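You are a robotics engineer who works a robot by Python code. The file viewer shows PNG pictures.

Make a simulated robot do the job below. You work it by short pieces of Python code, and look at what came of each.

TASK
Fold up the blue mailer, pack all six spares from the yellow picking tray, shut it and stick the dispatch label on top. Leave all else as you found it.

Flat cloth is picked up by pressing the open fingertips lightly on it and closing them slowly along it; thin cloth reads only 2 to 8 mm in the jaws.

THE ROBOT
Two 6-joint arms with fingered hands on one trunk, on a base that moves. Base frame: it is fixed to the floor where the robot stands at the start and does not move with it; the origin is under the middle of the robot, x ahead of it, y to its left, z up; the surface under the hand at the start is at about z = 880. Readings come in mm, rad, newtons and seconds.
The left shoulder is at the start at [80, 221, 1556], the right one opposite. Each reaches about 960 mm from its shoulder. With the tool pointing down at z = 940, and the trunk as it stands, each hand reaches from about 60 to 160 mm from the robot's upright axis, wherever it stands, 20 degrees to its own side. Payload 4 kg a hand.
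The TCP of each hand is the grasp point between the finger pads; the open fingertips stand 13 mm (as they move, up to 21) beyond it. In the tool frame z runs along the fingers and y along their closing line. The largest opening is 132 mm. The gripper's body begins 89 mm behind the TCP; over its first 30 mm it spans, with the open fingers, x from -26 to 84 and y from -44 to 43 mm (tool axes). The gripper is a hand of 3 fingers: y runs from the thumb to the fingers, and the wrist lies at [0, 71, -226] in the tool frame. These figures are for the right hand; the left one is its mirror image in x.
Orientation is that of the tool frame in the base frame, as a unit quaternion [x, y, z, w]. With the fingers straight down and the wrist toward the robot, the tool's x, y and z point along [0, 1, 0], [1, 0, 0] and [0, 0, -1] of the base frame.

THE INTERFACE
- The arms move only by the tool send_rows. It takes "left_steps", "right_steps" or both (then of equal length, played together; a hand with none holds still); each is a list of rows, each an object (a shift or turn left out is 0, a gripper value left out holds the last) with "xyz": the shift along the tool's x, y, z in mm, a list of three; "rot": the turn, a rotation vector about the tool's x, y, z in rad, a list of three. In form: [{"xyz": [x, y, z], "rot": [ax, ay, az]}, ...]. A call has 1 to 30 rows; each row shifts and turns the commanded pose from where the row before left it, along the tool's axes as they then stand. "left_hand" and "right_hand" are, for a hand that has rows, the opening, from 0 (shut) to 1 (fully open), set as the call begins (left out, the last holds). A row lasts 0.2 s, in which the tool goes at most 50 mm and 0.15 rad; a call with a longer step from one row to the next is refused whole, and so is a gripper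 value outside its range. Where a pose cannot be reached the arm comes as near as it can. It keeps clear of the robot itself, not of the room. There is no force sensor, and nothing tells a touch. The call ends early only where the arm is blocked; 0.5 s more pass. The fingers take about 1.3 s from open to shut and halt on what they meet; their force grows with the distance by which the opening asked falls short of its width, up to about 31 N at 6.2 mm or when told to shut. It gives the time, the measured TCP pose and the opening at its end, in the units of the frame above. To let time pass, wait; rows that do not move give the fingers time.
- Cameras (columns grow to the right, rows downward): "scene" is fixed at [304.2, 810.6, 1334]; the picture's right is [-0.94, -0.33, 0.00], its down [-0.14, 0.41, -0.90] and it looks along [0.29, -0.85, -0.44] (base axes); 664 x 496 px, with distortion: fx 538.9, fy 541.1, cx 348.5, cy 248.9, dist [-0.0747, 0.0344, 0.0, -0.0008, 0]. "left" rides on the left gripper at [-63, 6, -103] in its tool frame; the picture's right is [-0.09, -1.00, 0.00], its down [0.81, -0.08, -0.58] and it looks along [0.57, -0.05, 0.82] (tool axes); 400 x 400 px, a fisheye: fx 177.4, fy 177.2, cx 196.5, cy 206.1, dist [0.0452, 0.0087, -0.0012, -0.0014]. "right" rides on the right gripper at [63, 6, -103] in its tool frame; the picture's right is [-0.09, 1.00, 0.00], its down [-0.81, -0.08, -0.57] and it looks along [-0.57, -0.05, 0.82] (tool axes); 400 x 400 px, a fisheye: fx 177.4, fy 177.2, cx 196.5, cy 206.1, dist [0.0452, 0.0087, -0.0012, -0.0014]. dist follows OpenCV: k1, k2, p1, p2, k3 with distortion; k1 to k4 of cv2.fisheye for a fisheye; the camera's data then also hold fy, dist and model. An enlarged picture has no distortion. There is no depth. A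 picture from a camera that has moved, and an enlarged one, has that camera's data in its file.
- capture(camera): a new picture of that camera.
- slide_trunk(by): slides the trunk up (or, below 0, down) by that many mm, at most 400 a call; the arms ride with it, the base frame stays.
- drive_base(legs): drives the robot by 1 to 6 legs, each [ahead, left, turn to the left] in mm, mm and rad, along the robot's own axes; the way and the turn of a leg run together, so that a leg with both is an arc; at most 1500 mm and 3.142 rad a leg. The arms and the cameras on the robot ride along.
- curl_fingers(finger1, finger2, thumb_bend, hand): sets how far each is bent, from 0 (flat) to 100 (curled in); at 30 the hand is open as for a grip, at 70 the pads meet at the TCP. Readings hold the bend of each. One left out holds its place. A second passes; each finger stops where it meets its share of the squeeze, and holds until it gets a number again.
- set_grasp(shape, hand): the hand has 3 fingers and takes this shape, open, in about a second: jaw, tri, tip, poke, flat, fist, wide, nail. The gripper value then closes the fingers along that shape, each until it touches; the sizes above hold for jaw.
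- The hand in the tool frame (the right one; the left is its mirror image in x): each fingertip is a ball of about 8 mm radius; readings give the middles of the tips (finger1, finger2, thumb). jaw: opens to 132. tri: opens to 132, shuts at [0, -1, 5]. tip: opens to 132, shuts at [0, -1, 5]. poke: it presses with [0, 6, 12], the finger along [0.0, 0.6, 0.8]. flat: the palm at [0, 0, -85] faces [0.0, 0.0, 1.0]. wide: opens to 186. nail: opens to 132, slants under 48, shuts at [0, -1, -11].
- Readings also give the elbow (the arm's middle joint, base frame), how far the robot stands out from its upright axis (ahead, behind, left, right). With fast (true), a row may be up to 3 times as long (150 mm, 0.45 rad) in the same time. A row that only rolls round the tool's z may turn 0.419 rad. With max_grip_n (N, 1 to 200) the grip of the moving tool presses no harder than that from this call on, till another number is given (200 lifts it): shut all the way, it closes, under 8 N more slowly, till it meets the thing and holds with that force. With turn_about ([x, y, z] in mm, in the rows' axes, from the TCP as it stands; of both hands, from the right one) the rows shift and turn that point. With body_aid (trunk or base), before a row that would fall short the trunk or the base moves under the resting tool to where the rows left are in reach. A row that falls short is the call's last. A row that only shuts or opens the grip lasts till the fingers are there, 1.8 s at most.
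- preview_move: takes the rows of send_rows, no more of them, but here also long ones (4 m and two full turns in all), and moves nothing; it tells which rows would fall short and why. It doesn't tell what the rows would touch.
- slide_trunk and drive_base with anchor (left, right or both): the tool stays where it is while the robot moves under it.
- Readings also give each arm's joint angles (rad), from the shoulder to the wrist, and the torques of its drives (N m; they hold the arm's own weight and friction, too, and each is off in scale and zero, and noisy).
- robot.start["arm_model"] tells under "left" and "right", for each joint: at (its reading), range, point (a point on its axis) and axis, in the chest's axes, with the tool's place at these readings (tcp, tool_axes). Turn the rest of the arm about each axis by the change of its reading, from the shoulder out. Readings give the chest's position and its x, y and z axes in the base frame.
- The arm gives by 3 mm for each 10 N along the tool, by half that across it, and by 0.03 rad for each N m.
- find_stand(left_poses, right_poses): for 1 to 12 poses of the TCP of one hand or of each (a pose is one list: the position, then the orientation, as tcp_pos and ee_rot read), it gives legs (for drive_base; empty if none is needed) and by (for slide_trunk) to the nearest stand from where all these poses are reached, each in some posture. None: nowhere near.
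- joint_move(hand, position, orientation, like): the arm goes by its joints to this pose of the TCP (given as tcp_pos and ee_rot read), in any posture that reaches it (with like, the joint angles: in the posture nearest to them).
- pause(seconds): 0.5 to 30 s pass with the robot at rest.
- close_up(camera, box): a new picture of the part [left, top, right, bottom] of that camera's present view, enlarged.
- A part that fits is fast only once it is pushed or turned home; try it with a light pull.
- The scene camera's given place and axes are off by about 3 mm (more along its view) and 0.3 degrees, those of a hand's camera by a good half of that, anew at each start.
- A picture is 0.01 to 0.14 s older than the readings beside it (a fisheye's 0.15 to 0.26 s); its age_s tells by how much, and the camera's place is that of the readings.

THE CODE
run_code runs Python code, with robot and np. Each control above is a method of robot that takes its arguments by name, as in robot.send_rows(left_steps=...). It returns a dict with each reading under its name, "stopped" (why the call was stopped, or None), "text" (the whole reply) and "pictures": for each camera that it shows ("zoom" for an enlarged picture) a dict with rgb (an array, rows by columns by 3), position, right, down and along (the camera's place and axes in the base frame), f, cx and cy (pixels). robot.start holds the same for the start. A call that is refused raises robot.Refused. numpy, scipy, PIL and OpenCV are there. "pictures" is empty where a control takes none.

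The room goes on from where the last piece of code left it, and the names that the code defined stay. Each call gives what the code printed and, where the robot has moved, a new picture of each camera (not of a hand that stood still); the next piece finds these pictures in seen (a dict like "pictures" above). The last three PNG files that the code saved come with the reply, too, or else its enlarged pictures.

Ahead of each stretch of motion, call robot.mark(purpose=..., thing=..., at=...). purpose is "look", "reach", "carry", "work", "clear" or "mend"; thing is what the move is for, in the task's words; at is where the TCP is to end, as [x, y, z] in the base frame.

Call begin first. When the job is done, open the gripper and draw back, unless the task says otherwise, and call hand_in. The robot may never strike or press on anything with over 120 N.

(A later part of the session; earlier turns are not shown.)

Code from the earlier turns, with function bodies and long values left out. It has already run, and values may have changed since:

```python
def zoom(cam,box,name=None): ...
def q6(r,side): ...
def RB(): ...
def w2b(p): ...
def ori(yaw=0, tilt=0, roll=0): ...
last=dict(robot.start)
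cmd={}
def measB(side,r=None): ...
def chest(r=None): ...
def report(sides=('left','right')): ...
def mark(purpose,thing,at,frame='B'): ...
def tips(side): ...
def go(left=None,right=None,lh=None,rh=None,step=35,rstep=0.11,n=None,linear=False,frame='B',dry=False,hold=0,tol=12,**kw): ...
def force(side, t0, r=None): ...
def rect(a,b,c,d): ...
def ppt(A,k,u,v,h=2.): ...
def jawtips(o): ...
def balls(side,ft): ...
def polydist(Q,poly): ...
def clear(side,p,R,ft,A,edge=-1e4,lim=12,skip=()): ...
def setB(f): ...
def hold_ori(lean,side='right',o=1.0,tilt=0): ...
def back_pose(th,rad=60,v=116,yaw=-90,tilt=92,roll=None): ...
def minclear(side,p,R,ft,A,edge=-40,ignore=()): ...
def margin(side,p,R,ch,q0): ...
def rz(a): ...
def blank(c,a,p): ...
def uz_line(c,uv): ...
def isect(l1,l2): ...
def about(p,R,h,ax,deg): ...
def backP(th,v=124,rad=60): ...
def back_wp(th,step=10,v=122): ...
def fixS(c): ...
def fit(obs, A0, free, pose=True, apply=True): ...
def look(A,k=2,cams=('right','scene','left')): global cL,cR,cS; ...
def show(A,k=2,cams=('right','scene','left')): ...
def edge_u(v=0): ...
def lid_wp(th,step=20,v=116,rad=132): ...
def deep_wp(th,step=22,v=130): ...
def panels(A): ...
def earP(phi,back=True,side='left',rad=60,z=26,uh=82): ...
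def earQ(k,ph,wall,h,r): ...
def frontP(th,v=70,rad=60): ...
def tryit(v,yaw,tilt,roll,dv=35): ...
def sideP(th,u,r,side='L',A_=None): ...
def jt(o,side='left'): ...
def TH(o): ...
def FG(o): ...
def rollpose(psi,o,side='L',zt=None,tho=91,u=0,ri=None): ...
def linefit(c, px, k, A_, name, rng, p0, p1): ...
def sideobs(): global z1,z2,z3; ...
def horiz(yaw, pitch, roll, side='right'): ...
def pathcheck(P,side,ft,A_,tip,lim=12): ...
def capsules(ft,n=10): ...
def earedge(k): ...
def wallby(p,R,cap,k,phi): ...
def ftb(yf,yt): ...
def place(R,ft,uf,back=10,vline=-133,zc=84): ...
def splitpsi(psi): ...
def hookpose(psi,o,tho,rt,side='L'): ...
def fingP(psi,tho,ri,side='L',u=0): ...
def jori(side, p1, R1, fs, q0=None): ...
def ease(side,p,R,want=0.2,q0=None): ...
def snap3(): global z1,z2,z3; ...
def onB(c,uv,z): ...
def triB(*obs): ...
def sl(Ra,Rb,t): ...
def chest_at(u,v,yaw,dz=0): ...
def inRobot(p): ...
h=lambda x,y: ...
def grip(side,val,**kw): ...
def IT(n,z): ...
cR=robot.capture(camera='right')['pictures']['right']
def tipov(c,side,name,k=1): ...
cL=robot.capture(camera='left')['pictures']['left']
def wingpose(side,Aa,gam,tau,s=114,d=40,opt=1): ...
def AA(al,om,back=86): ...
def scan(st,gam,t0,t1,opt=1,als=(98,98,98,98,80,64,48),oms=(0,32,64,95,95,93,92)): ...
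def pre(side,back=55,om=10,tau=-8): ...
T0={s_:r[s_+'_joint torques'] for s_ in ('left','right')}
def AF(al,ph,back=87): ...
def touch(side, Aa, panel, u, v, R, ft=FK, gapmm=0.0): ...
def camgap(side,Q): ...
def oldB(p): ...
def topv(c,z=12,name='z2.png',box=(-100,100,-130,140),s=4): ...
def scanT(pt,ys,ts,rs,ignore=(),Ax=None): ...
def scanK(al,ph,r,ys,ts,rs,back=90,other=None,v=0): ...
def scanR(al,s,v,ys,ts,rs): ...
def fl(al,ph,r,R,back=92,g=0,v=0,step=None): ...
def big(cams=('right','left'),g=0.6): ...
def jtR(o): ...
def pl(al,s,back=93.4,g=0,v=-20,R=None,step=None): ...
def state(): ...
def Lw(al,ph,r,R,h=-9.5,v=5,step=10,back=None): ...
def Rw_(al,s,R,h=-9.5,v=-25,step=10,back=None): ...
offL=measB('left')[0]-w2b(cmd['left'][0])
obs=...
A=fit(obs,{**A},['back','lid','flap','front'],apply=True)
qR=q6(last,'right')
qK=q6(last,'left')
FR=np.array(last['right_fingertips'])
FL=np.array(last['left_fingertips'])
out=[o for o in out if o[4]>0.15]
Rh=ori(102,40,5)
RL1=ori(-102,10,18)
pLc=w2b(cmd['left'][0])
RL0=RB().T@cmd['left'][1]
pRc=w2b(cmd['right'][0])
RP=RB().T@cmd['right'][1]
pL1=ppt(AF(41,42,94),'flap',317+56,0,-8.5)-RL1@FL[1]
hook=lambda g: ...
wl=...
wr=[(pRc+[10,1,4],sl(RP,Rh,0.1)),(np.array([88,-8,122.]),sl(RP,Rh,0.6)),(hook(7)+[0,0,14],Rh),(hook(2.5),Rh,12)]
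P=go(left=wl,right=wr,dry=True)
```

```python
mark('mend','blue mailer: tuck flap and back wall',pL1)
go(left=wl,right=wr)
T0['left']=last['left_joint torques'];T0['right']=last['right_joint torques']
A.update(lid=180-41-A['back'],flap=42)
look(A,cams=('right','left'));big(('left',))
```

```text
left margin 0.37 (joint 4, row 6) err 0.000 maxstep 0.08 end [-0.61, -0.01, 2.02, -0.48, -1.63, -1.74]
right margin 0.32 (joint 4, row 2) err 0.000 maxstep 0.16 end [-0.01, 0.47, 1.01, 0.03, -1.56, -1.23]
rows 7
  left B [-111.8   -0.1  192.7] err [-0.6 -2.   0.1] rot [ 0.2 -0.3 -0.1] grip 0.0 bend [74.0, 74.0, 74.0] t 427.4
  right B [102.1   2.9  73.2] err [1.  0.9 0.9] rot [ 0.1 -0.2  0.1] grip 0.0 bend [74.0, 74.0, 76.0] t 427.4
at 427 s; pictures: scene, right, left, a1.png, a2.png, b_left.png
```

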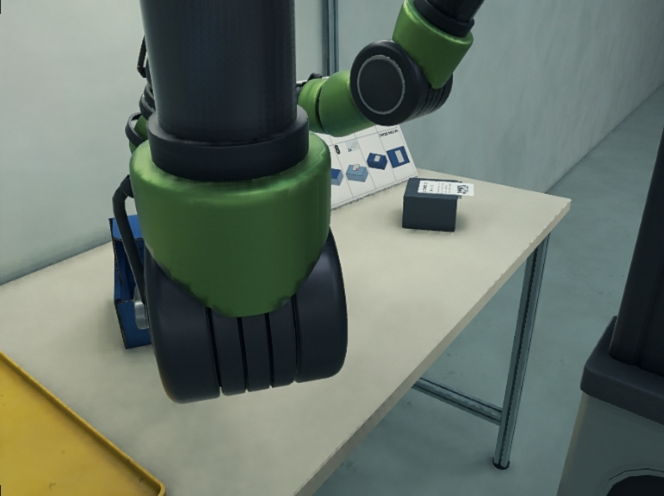

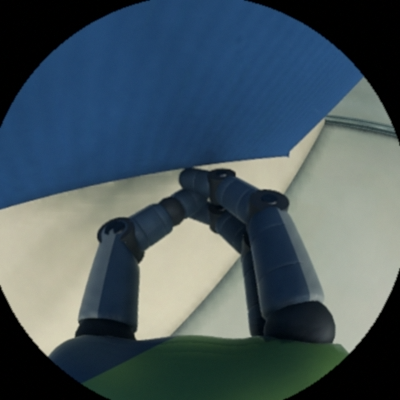

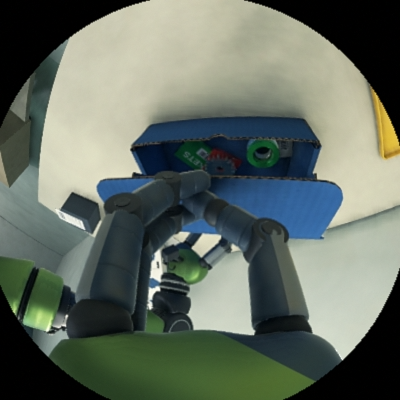

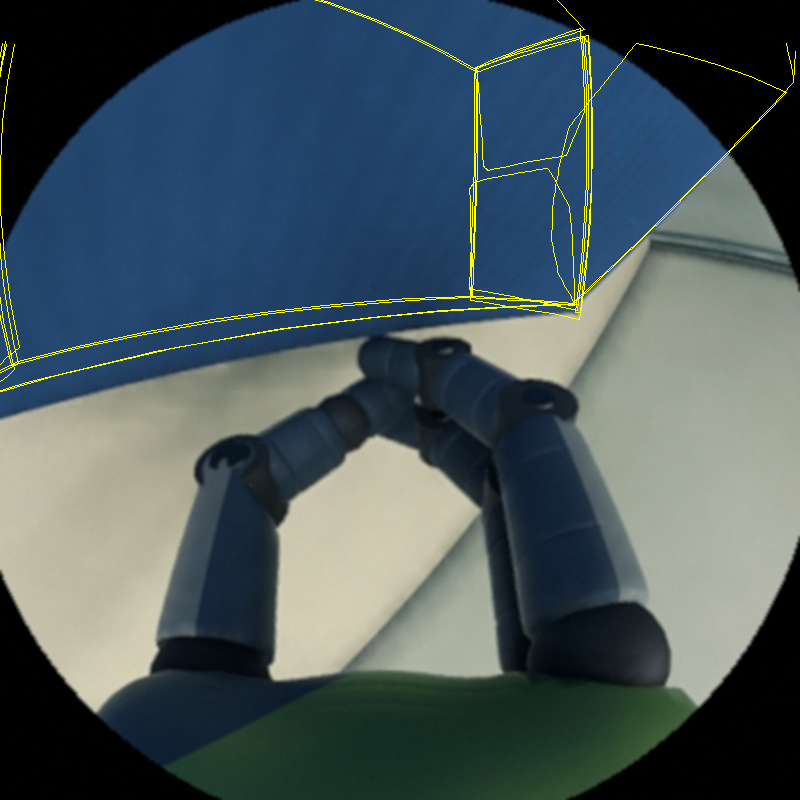

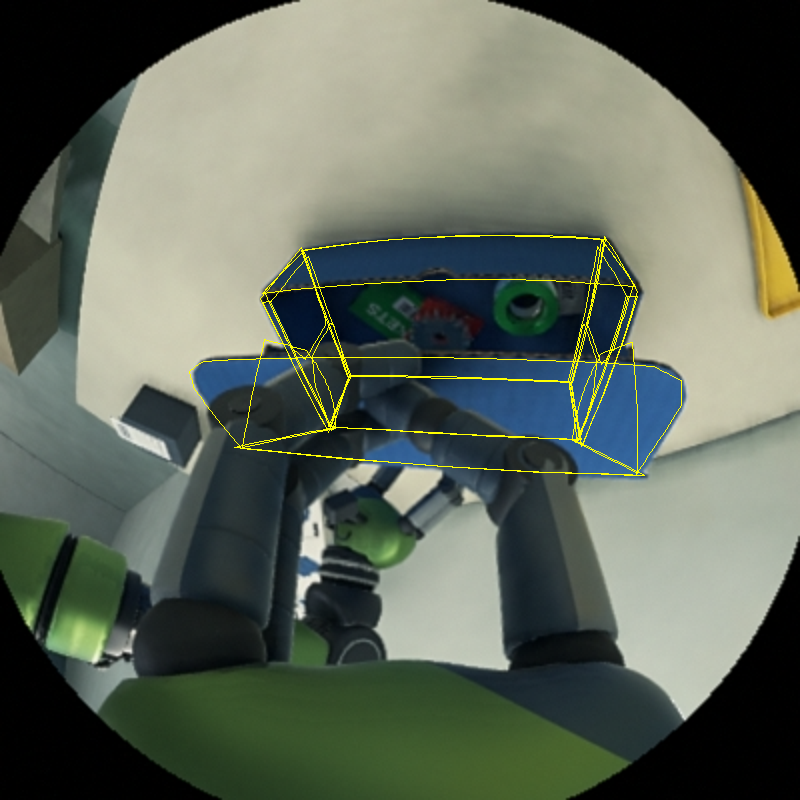

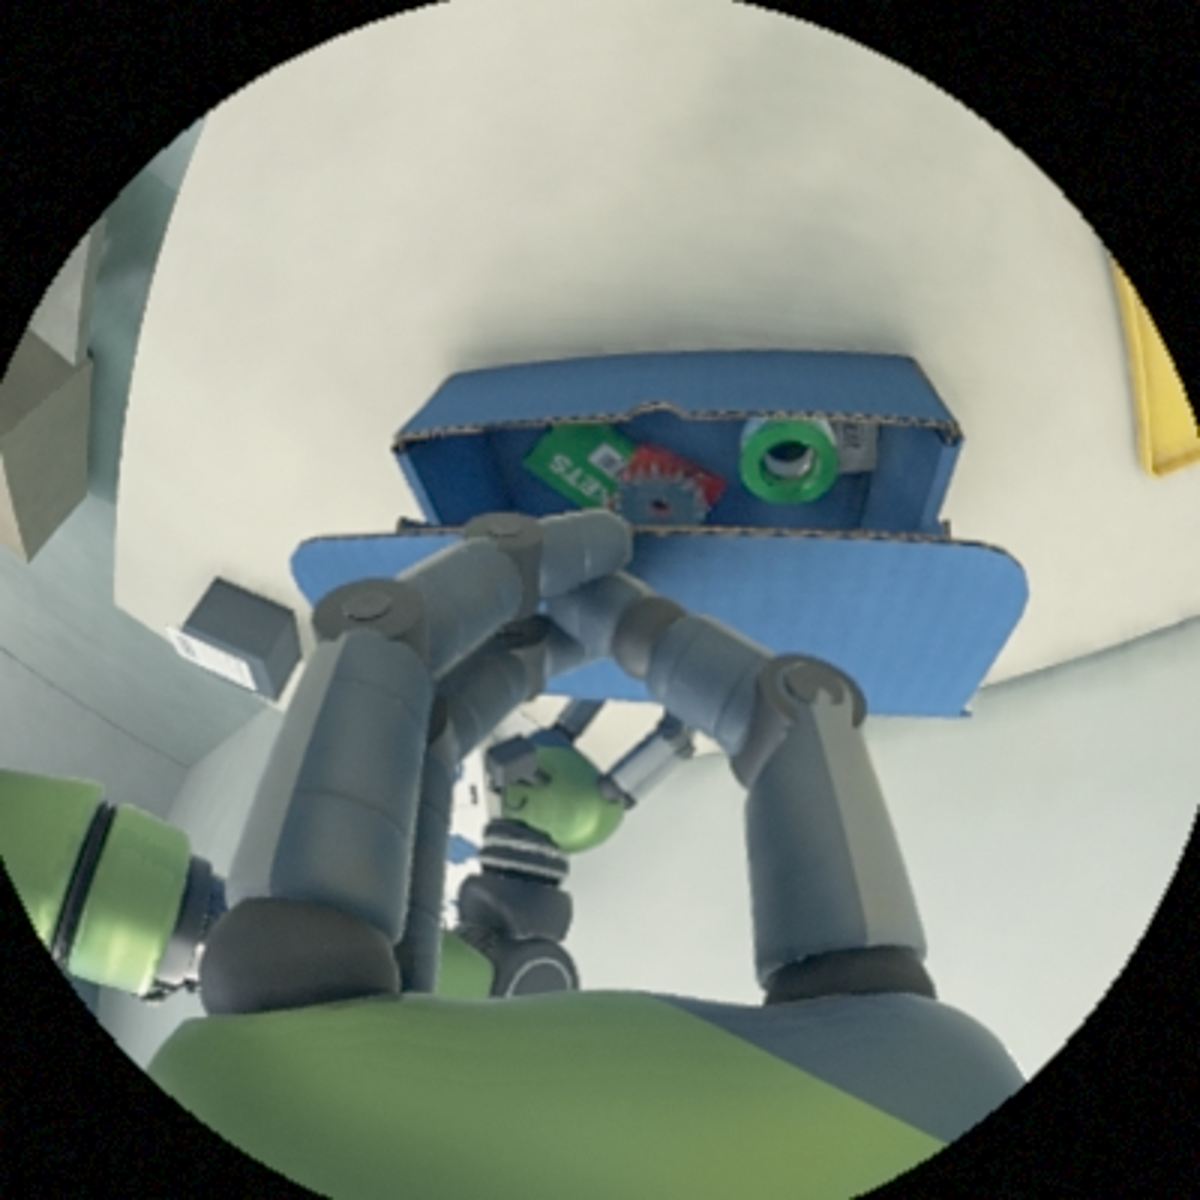

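```python
A['back']=93;A['lid']=180-41-93
state()
RL2=ori(-102,10,26)
def L2(al,ph,r,R,du=0,h=-8.5,step=9):
    c=ppt(AF(al,ph,A['back']),'flap',317+r,0,h)+[du,0,0]
    return (c-R@FL[1]-offL,R,step)
offL=np.array([-1.5,-1.5,1.5])
wl=[]
for t in (0.2,0.4,0.6,0.8,1):
    al=41-5*t;ph=42+62*t;R=sl(RL1,RL2,t);r=55-8.5*np.radians((ph-al-1)-8*t)
    wl.append(L2(al,ph,r,R,du=3*min(1,max(0,2*t-0.8))));print(round(al),round(ph),round(r),wl[-1][0].round())
mark('work','blue mailer: fold the tuck flap',wl[-1][0])
go(left=wl)
A.update(lid=180-36-A['back'],flap=104)
report(['right']);print(force('right',T0['right']).round(1),force('left',T0['left']).round(1));state()
look(A,cams=('right','left'));big(('left',))
```

```text
al 41 ph 42 L on flap [[82.0, 0.5, -2.2], [58.0, -2.1, -8.6], [70.6, -2.0, -8.5]] R on lid [[-15.3, 0.9, -0.3], [-33.9, 6.7, -13.4], [-23.7, 3.9, -9.4]]
flap tip [-113.6    0.   184.6] wall top inner [-85.9   0.   80.9]
40 54 53 [-108.    3.  176.]
39 67 51 [-106.    3.  162.]
38 79 50 [-100.    3.  149.]
37 92 48 [-93.   3. 139.]
36 104 46 [-85.   3. 130.]
left margin 0.41 (joint 4, row 0) err 0.000 maxstep 0.04 end [-0.59, -0.07, 1.87, -0.47, -1.31, -1.59]
rows 8
  left B [-86.3   2.9 133.8] err [-1.8 -0.5  3.5] rot [ 0.  -0.2 -0.2] grip 0.0 bend [73.0, 74.0, 74.0] t 429.5
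  right B [101.9   2.7  73.6] err [0.8 0.7 1.3] rot [ 0.1 -0.2  0.1] grip 0.0 bend [74.0, 74.0, 76.0] t 429.5
[ 0.9 -0.5  0.7] [-3.  -0.2  2.6]
al 36 ph 104 L on flap [[61.2, 3.3, -24.0], [43.3, 1.0, -6.8], [49.8, 0.1, -18.3]] R on lid [[-15.1, 0.7, 0.8], [-34.8, 6.5, -10.7], [-24.3, 3.7, -7.5]]
flap tip [-79.    0.  107.2] wall top inner [-85.9   0.   80.9]
at 430 s; pictures: scene, left, a1.png, a2.png, b_left.png
```

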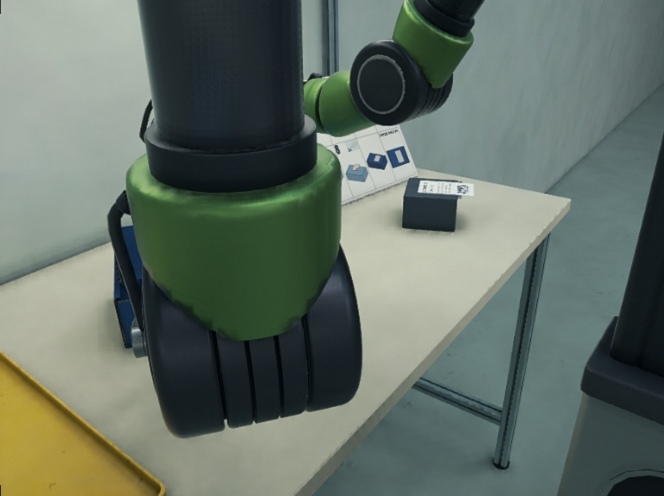

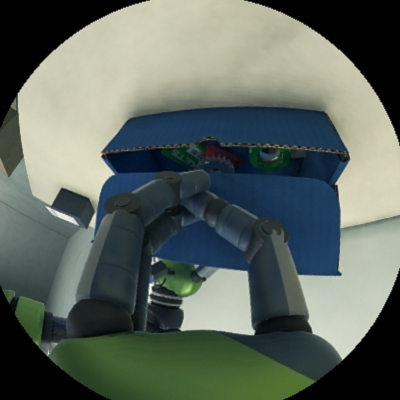

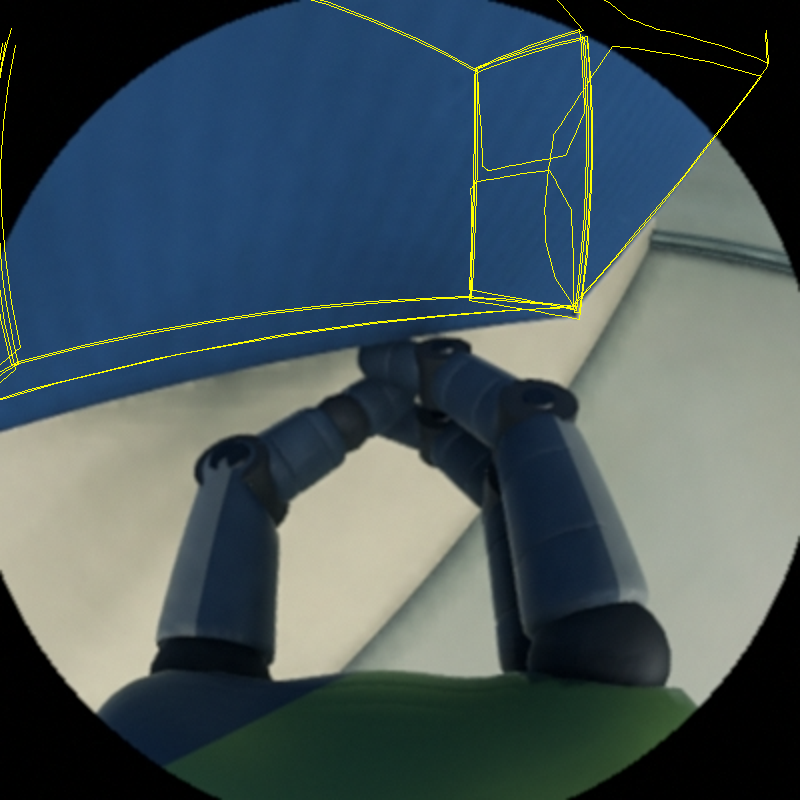

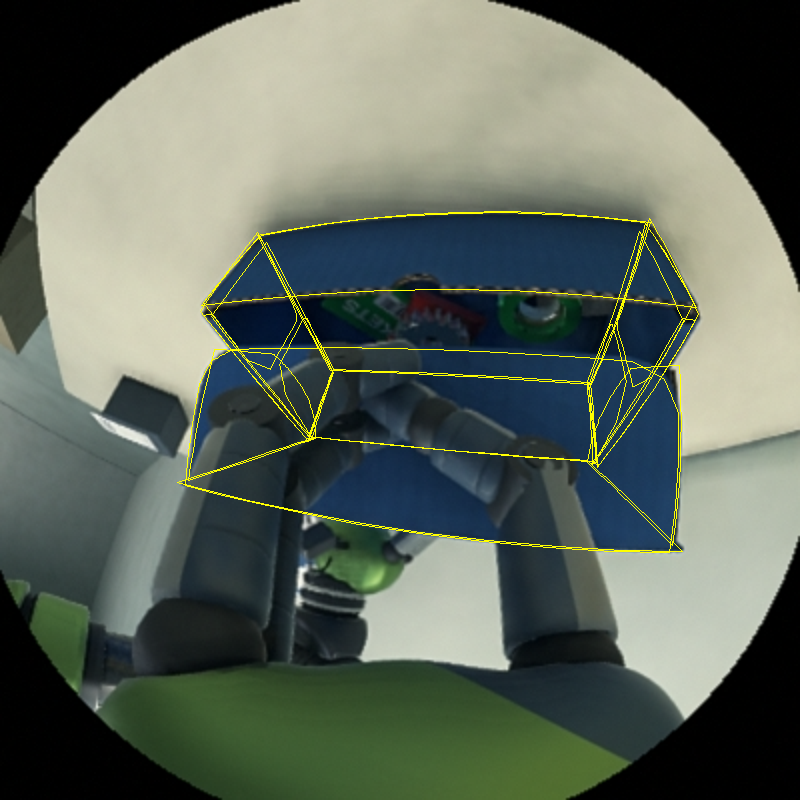

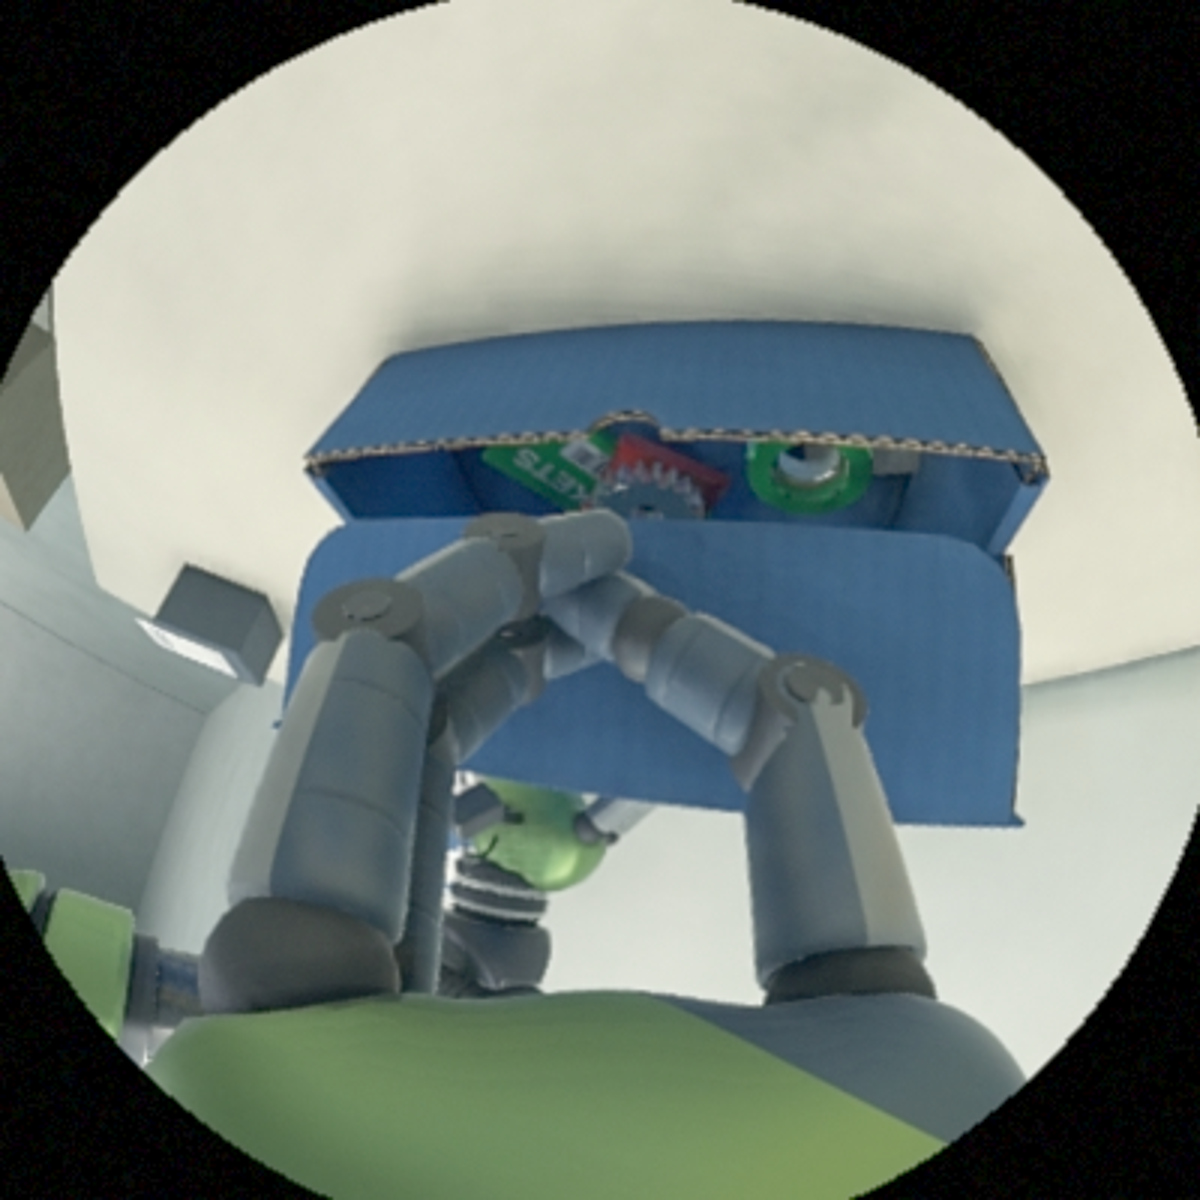

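```python
obs=[(cL,3,(1023,825),'lid',317,117,0),(cL,3,(275,726),'lid',317,-117,0),
(cL,3,(387,356),'base',-82,-126,0),(cL,3,(974,335),'base',-82,126,0),(cL,3,(305,459),'front',-160,-123,1.5),(cL,3,(1046,462),'front',-160,123,1.5),
(cL,3,(948,536),'flap',389,90,0),(cL,3,(1012,590),'flap',370,110,0),(cL,3,(305,570),'flap',370,-110,0),(cL,3,(358,519),'flap',389,-90,0),(cL,3,(1008,556),'wL',287,186,1.5),
(cR,2,(578,315),'oL',83,208,0)]
A1=fit(obs,{**A},['back','lid','flap','front'],apply=False)
A=fit(obs,{**A},['lid','flap','front'],apply=True)
state()
for v in (-90,90): print(ppt(A,'flap',389,v,0).round(1))
```

```text
pose [1.7 0.4 0.3] {'back': 89.3, 'lid': 56.5, 'beL': 90, 'wL': 87.4, 'front': 85.9, 'feL': 90, 'oL': 90, 'sL': 90, 'iL': 90, 'feR': 90, 'beR': 90, 'oR': 90, 'sR': 90, 'iR': 90, 'wR': 89.6, 'pivot': -83, 'base': 0, 'flap': 101.8, 'roll': 0} res [0.9 1.2 2.6 2.1 0.5 0.8 0.8 5.4 0.7 0.7 2.9 5.1]
pose [3.2 0.4 0.4] {'back': 93, 'lid': 52.3, 'beL': 90, 'wL': 87.4, 'front': 84.8, 'feL': 90, 'oL': 90, 'sL': 90, 'iL': 90, 'feR': 90, 'beR': 90, 'oR': 90, 'sR': 90, 'iR': 90, 'wR': 89.6, 'pivot': -83, 'base': 0, 'flap': 104.9, 'roll': 0} res [1.  1.7 2.3 1.3 0.6 1.1 1.  5.1 0.8 0.6 4.7 5.9]
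al 34.7 ph 104.9 L on flap [[57.8, 3.6, -28.4], [40.6, 1.1, -10.5], [46.6, 0.4, -22.3]] R on lid [[-12.5, -0.2, 2.9], [-32.5, 5.4, -8.1], [-21.9, 2.7, -5.2]]
flap tip [-78.5   0.  103.2] wall top inner [-87.2   0.   80.8]
[-78.5 -90.  103.2]
[-78.5  90.  103.2]
at 430 s; pictures: none, as the robot has not moved
```

```python
from scipy.optimize import brentq
def phi_for(al,u): return brentq(lambda ph:ppt(AF(al,ph,A['back']),'flap',389,0,0)[0]-u,al+30,al+100)
al1=180-A['back']-A['lid'];psi1=A['flap']-al1
c1=tips('left')[1];Rf,tf=panels(A)['flap'];loc=(c1-tf)@Rf;pLc=w2b(cmd['left'][0])
def L3(al,u=-78,step=8):
    ph=phi_for(al,u);Ax=AF(al,ph,A['back']);c=ppt(Ax,'flap',loc[0]-8.5*np.radians(ph-al-psi1),loc[1],loc[2])
    print(al,round(ph,1),ppt(Ax,'flap',389,0,0).round(),c.round(),clear('left',measB('left')[0]+c-c1,RL2,FL,Ax,lim=10,skip=('flap',)))
    return (pLc+c-c1,RL2,step)
wl=[L3(a) for a in (31.5,28.5,25.5)];_=[L3(a) for a in (22,19)]
mark('work','blue mailer: tuck the flap in',wl[-1][0])
go(left=wl)
A.update(lid=180-25.5-A['back'],flap=phi_for(25.5,-78))
print(force('right',T0['right']).round(1),force('left',T0['left']).round(1));state()
look(A,cams=('left',));big(('left',))
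```

```text
31.5 106.1 [-78.   0.  94.] [-80.   1. 128.] 
28.5 106.5 [-78.   0.  86.] [-81.   1. 120.] 
25.5 106.6 [-78.   0.  78.] [-83.   1. 112.] 
22 106.2 [-78.   0.  68.] [-85.   1. 103.] 
19 105.5 [-78.   0.  60.] [-86.   1.  95.] f22-front:6 th2-front:7
left margin 0.71 (joint 4, row 0) err 0.000 maxstep 0.02 end [-0.6, -0.08, 1.82, -0.48, -1.25, -1.55]
rows 4
  left B [-94.5   1.8 108.1] err [-1.3 -1.8  2.2] rot [-0.2 -0.2 -0.2] grip 0.0 bend [73.0, 74.0, 74.0] t 430.8
[ 0.6 -1.2  2.2] [-1.5  0.1  1.3]
al 25.5 ph 106.56399593519124 L on flap [[53.7, 2.1, -30.6], [40.2, -0.1, -9.8], [43.9, -1.0, -22.5]] R on lid [[-12.3, -0.3, 5.0], [-33.8, 5.4, -2.7], [-22.8, 2.6, -1.5]]
flap tip [-78.    0.   77.7] wall top inner [-87.2   0.   80.8]
at 431 s; pictures: scene, left, a1.png, b_left.png
```

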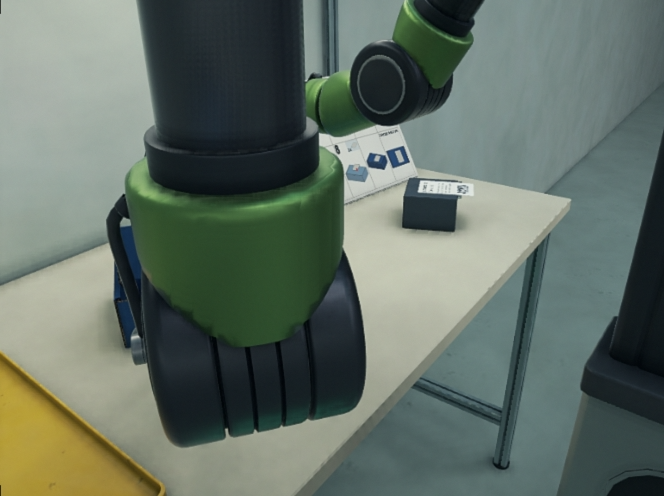

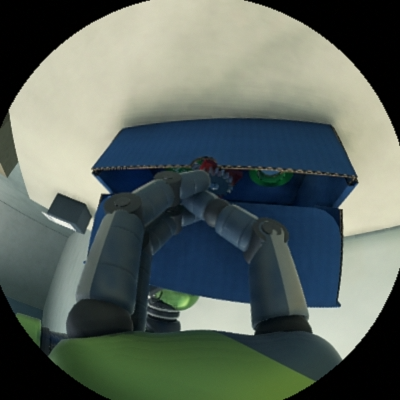

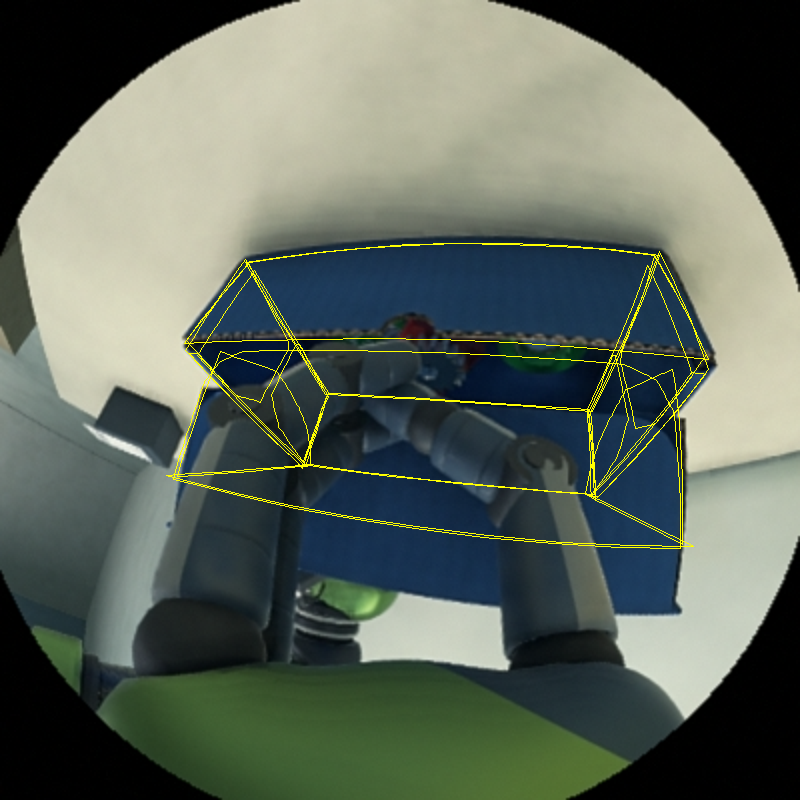

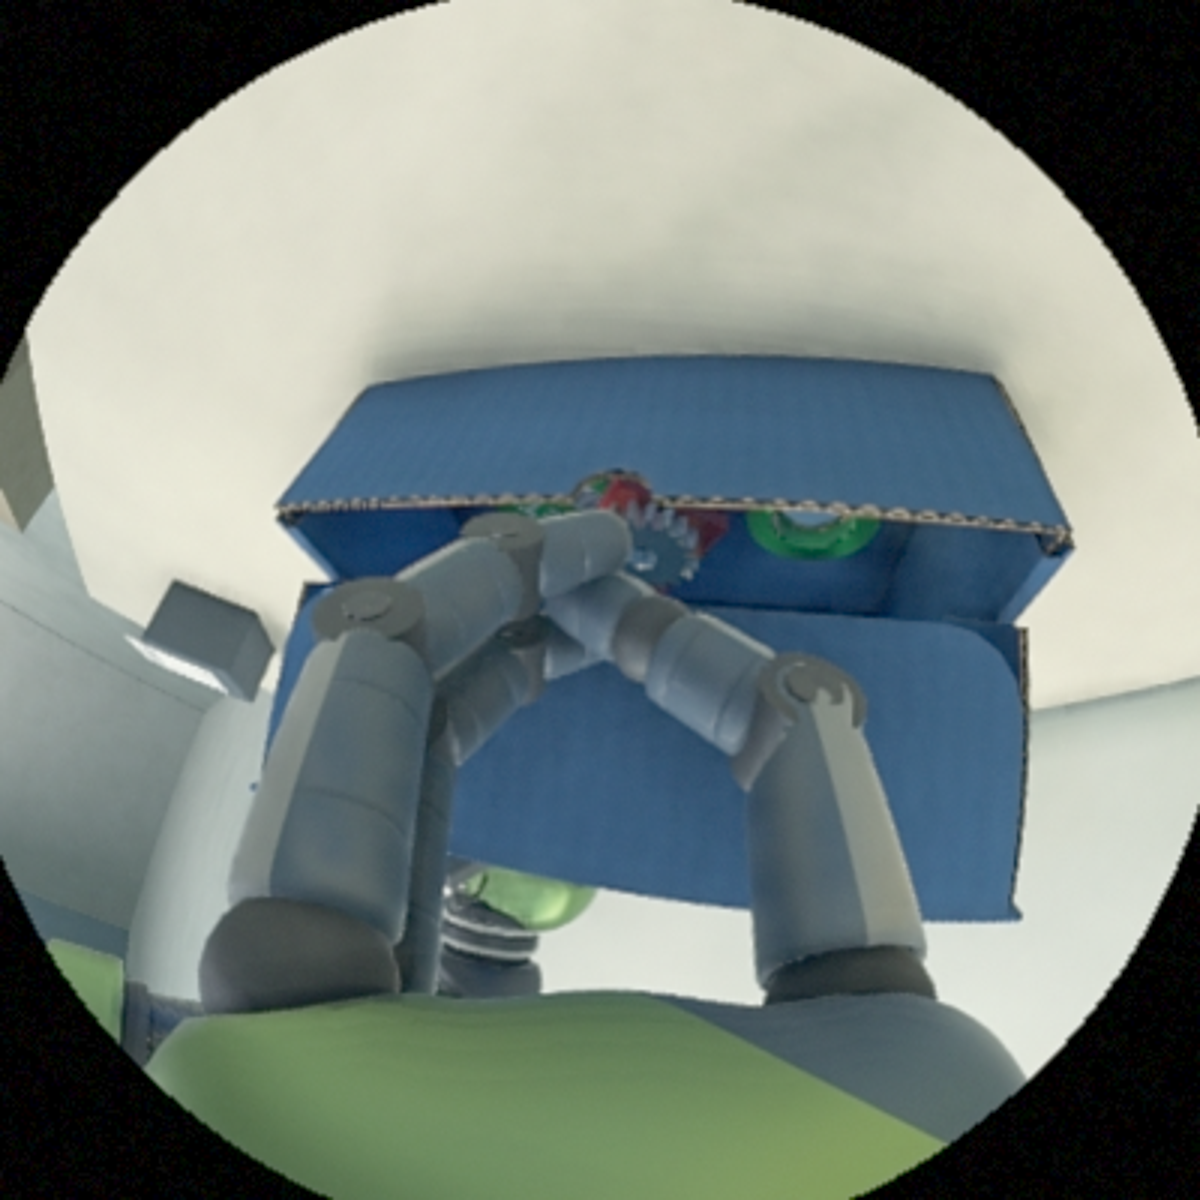

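```python
obs=[(cL,3,(1021,919),'lid',317,117,0),(cL,3,(251,788),'lid',317,-117,0),
(cL,3,(367,386),'base',-82,-126,0),(cL,3,(993,375),'base',-82,126,0),(cL,3,(276,507),'front',-160,-123,1.5),(cL,3,(1070,532),'front',-160,123,1.5),
(cL,3,(945,622),'flap',389,90,0),(cL,3,(1017,680),'flap',370,110,0),(cL,3,(1024,630),'wL',287,186,1.5),(cL,3,(304,584),'wR',287,-186,1.5)]
A1=fit(obs,{**A,'lid':53},['back','lid','flap','front'],apply=False)
A=fit(obs,{**A,'lid':54,'back':91.5},['lid','flap','front'],apply=True)
state();report();print(tips('right').round(1),ppt(A,'back',151,0,0).round(1),ppt(A,'back',160,0,0).round(1),ppt(A,'lid',160,0,0).round(1))
z=zoom('right',[140,130,240,230],'z1.png')
show(A,2,('right','left'))
```

```text
pose [-1.5  0.1 -0.1] {'back': 90.8, 'lid': 54.9, 'beL': 90, 'wL': 87.4, 'front': 84.6, 'feL': 90, 'oL': 90, 'sL': 90, 'iL': 90, 'feR': 90, 'beR': 90, 'oR': 90, 'sR': 90, 'iR': 90, 'wR': 89.6, 'pivot': -83, 'base': 0, 'flap': 107.6, 'roll': 0} res [0.7 0.3 1.  1.4 1.1 0.6 0.9 5.7 2.3 2.8]
pose [-1.   0.1 -0. ] {'back': 91.5, 'lid': 54.1, 'beL': 90, 'wL': 87.4, 'front': 84.2, 'feL': 90, 'oL': 90, 'sL': 90, 'iL': 90, 'feR': 90, 'beR': 90, 'oR': 90, 'sR': 90, 'iR': 90, 'wR': 89.6, 'pivot': -83, 'base': 0, 'flap': 108.1, 'roll': 0} res [0.5 0.1 1.3 1.4 1.  0.7 0.9 5.7 2.6 2.8]
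al 34.4 ph 108.1 L on flap [[81.5, 1.9, -30.2], [65.4, -0.3, -11.2], [70.7, -1.2, -23.4]] R on lid [[-11.8, -0.4, 3.7], [-31.8, 5.3, -7.2], [-21.2, 2.5, -4.4]]
flap tip [-72.7   0.  101.1] wall top inner [-88.    0.   80.7]
  left B [-93.5   1.6 108.1] err [-1.3 -1.8  2.2] rot [-0.2 -0.2 -0.2] grip 0.0 bend [73.0, 74.0, 74.0] t 430.8
  right B [99.8  1.5 73.5] err [0.9 0.7 1.2] rot [ 0.1 -0.2  0.1] grip 0.0 bend [74.0, 74.0, 76.0] t 430.8
[[ 87.7  -0.4  72.9]
 [110.4   5.3  70.6]
 [100.    2.5  74.2]] [81.2  0.  72. ] [80.9  0.  81. ] [80.1  0.  82.6]
at 431 s; pictures: z1.png, a1.png, a2.png
```

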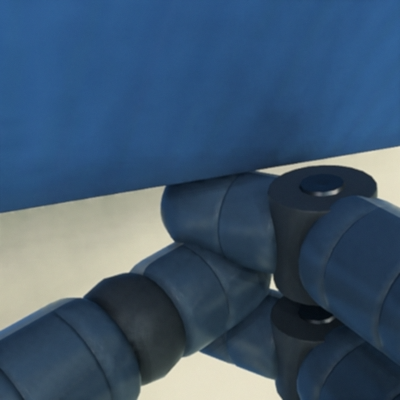

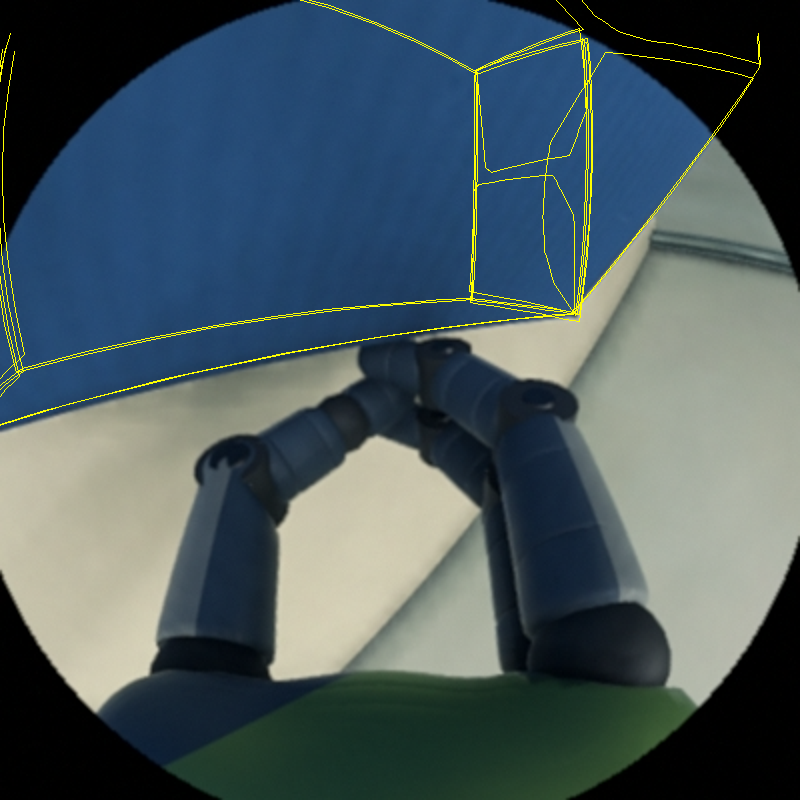

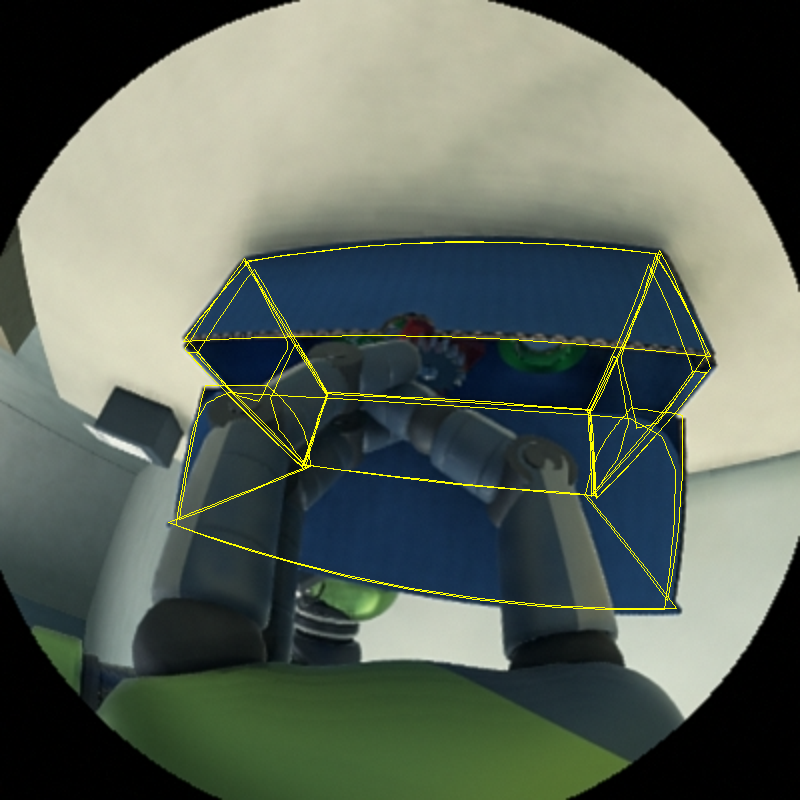

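```python
offR=measB('right')[0]-w2b(cmd['right'][0]);offR=np.array([0,0,1.2])
Rq=ori(112,35,-6)
def R3_(c,R,step=12): return (np.array(c,float)-R@FR[0]-offR,R,step)
def onlid(al,s,h=-9,v=0): return ppt(AF(al,100,A['back']),'lid',160+s,v,h)
wr=[R3_((87,0,82),sl(Rh,Rq,0.08),7),R3_((84.5,0,89.5),sl(Rh,Rq,0.15),7),R3_(onlid(34.4,12),sl(Rh,Rq,0.3),9),R3_(onlid(34.4,45),sl(Rh,Rq,0.7),16),R3_(onlid(33.5,80),Rq,16)]
pLc=w2b(cmd['left'][0]);d=np.array([np.cos(np.radians(73.7)),0,np.sin(np.radians(73.7))])
wl=[(pLc+d*k+[-0.1*k,0,0],RL2,7) for k in (5,9,11,11.5,12)]
P=go(left=wl,right=wr,dry=True);pathcheck(P,'right',FR,A,FR[0],lim=8)
mark('work','blue mailer: press the lid down',wr[-1][0])
go(left=wl,right=wr)
A['lid']=180-33.5-A['back'];state()
look(A,cams=('right','left'));big(('left',))
```

```text
left margin 0.72 (joint 2, row 8) err 0.000 maxstep 0.01 end [-0.6, -0.08, 1.84, -0.48, -1.28, -1.56]
right margin 0.28 (joint 4, row 8) err 0.000 maxstep 0.09 end [-0.15, 0.23, 1.57, -0.11, -1.73, -1.29]
rows 9 every row is in reach
left fingertips at the last pose, as now bent (base frame): [[706.0, 263.0, 993.0], [719.0, 245.0, 1002.0], [710.0, 254.0, 1000.0]]
right fingertips at the last pose, as now bent (base frame): [[781.0, 171.0, 1014.0], [802.0, 161.0, 1016.0], [791.0, 167.0, 1018.0]]
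0 [87. -0. 78.] f12-back:-1 f12-lid:-1 129
1 [86.  0. 84.] f12-back:-1 f12-lid:-1 127
2 [84. -0. 90.] f12-lid:0 f12-back:1 124
3 [77. -0. 94.] f12-lid:0 f12-back:5 120
4 [ 67.  -0. 101.] f12-lid:1 115
5 [ 55.   0. 110.] f12-lid:1 107
6 [ 43.   0. 118.] f12-lid:0 100
7 [ 30.   0. 126.] f12-lid:0 90
8 [ 18.  -0. 133.] f12-lid:-1 81
left margin 0.72 (joint 2, row 8) err 0.000 maxstep 0.01 end [-0.6, -0.08, 1.84, -0.48, -1.28, -1.56]
right margin 0.28 (joint 4, row 8) err 0.000 maxstep 0.09 end [-0.15, 0.23, 1.57, -0.11, -1.73, -1.29]
rows 9
  left B [-90.3   2.2 119. ] err [-0.3 -1.2  1.6] rot [ 0. -0. -0.] grip 0.0 bend [73.0, 74.0, 74.0] t 433.2
  right B [ 31.8   1.4 138. ] err [ 2.2 -2.6  2. ] rot [ 0.3 -0.2 -0.1] grip 0.0 bend [74.0, 74.0, 76.0] t 433.2
al 33.5 ph 108.1 L on flap [[67.3, 2.5, -30.6], [51.6, 0.3, -11.3], [56.6, -0.6, -23.6]] R on lid [[78.5, -2.6, -10.8], [61.9, 7.0, -24.4], [71.3, 2.4, -20.0]]
flap tip [-73.    0.   98.7] wall top inner [-88.    0.   80.7]
at 433 s; pictures: scene, right, left, a1.png, a2.png, b_left.png
```

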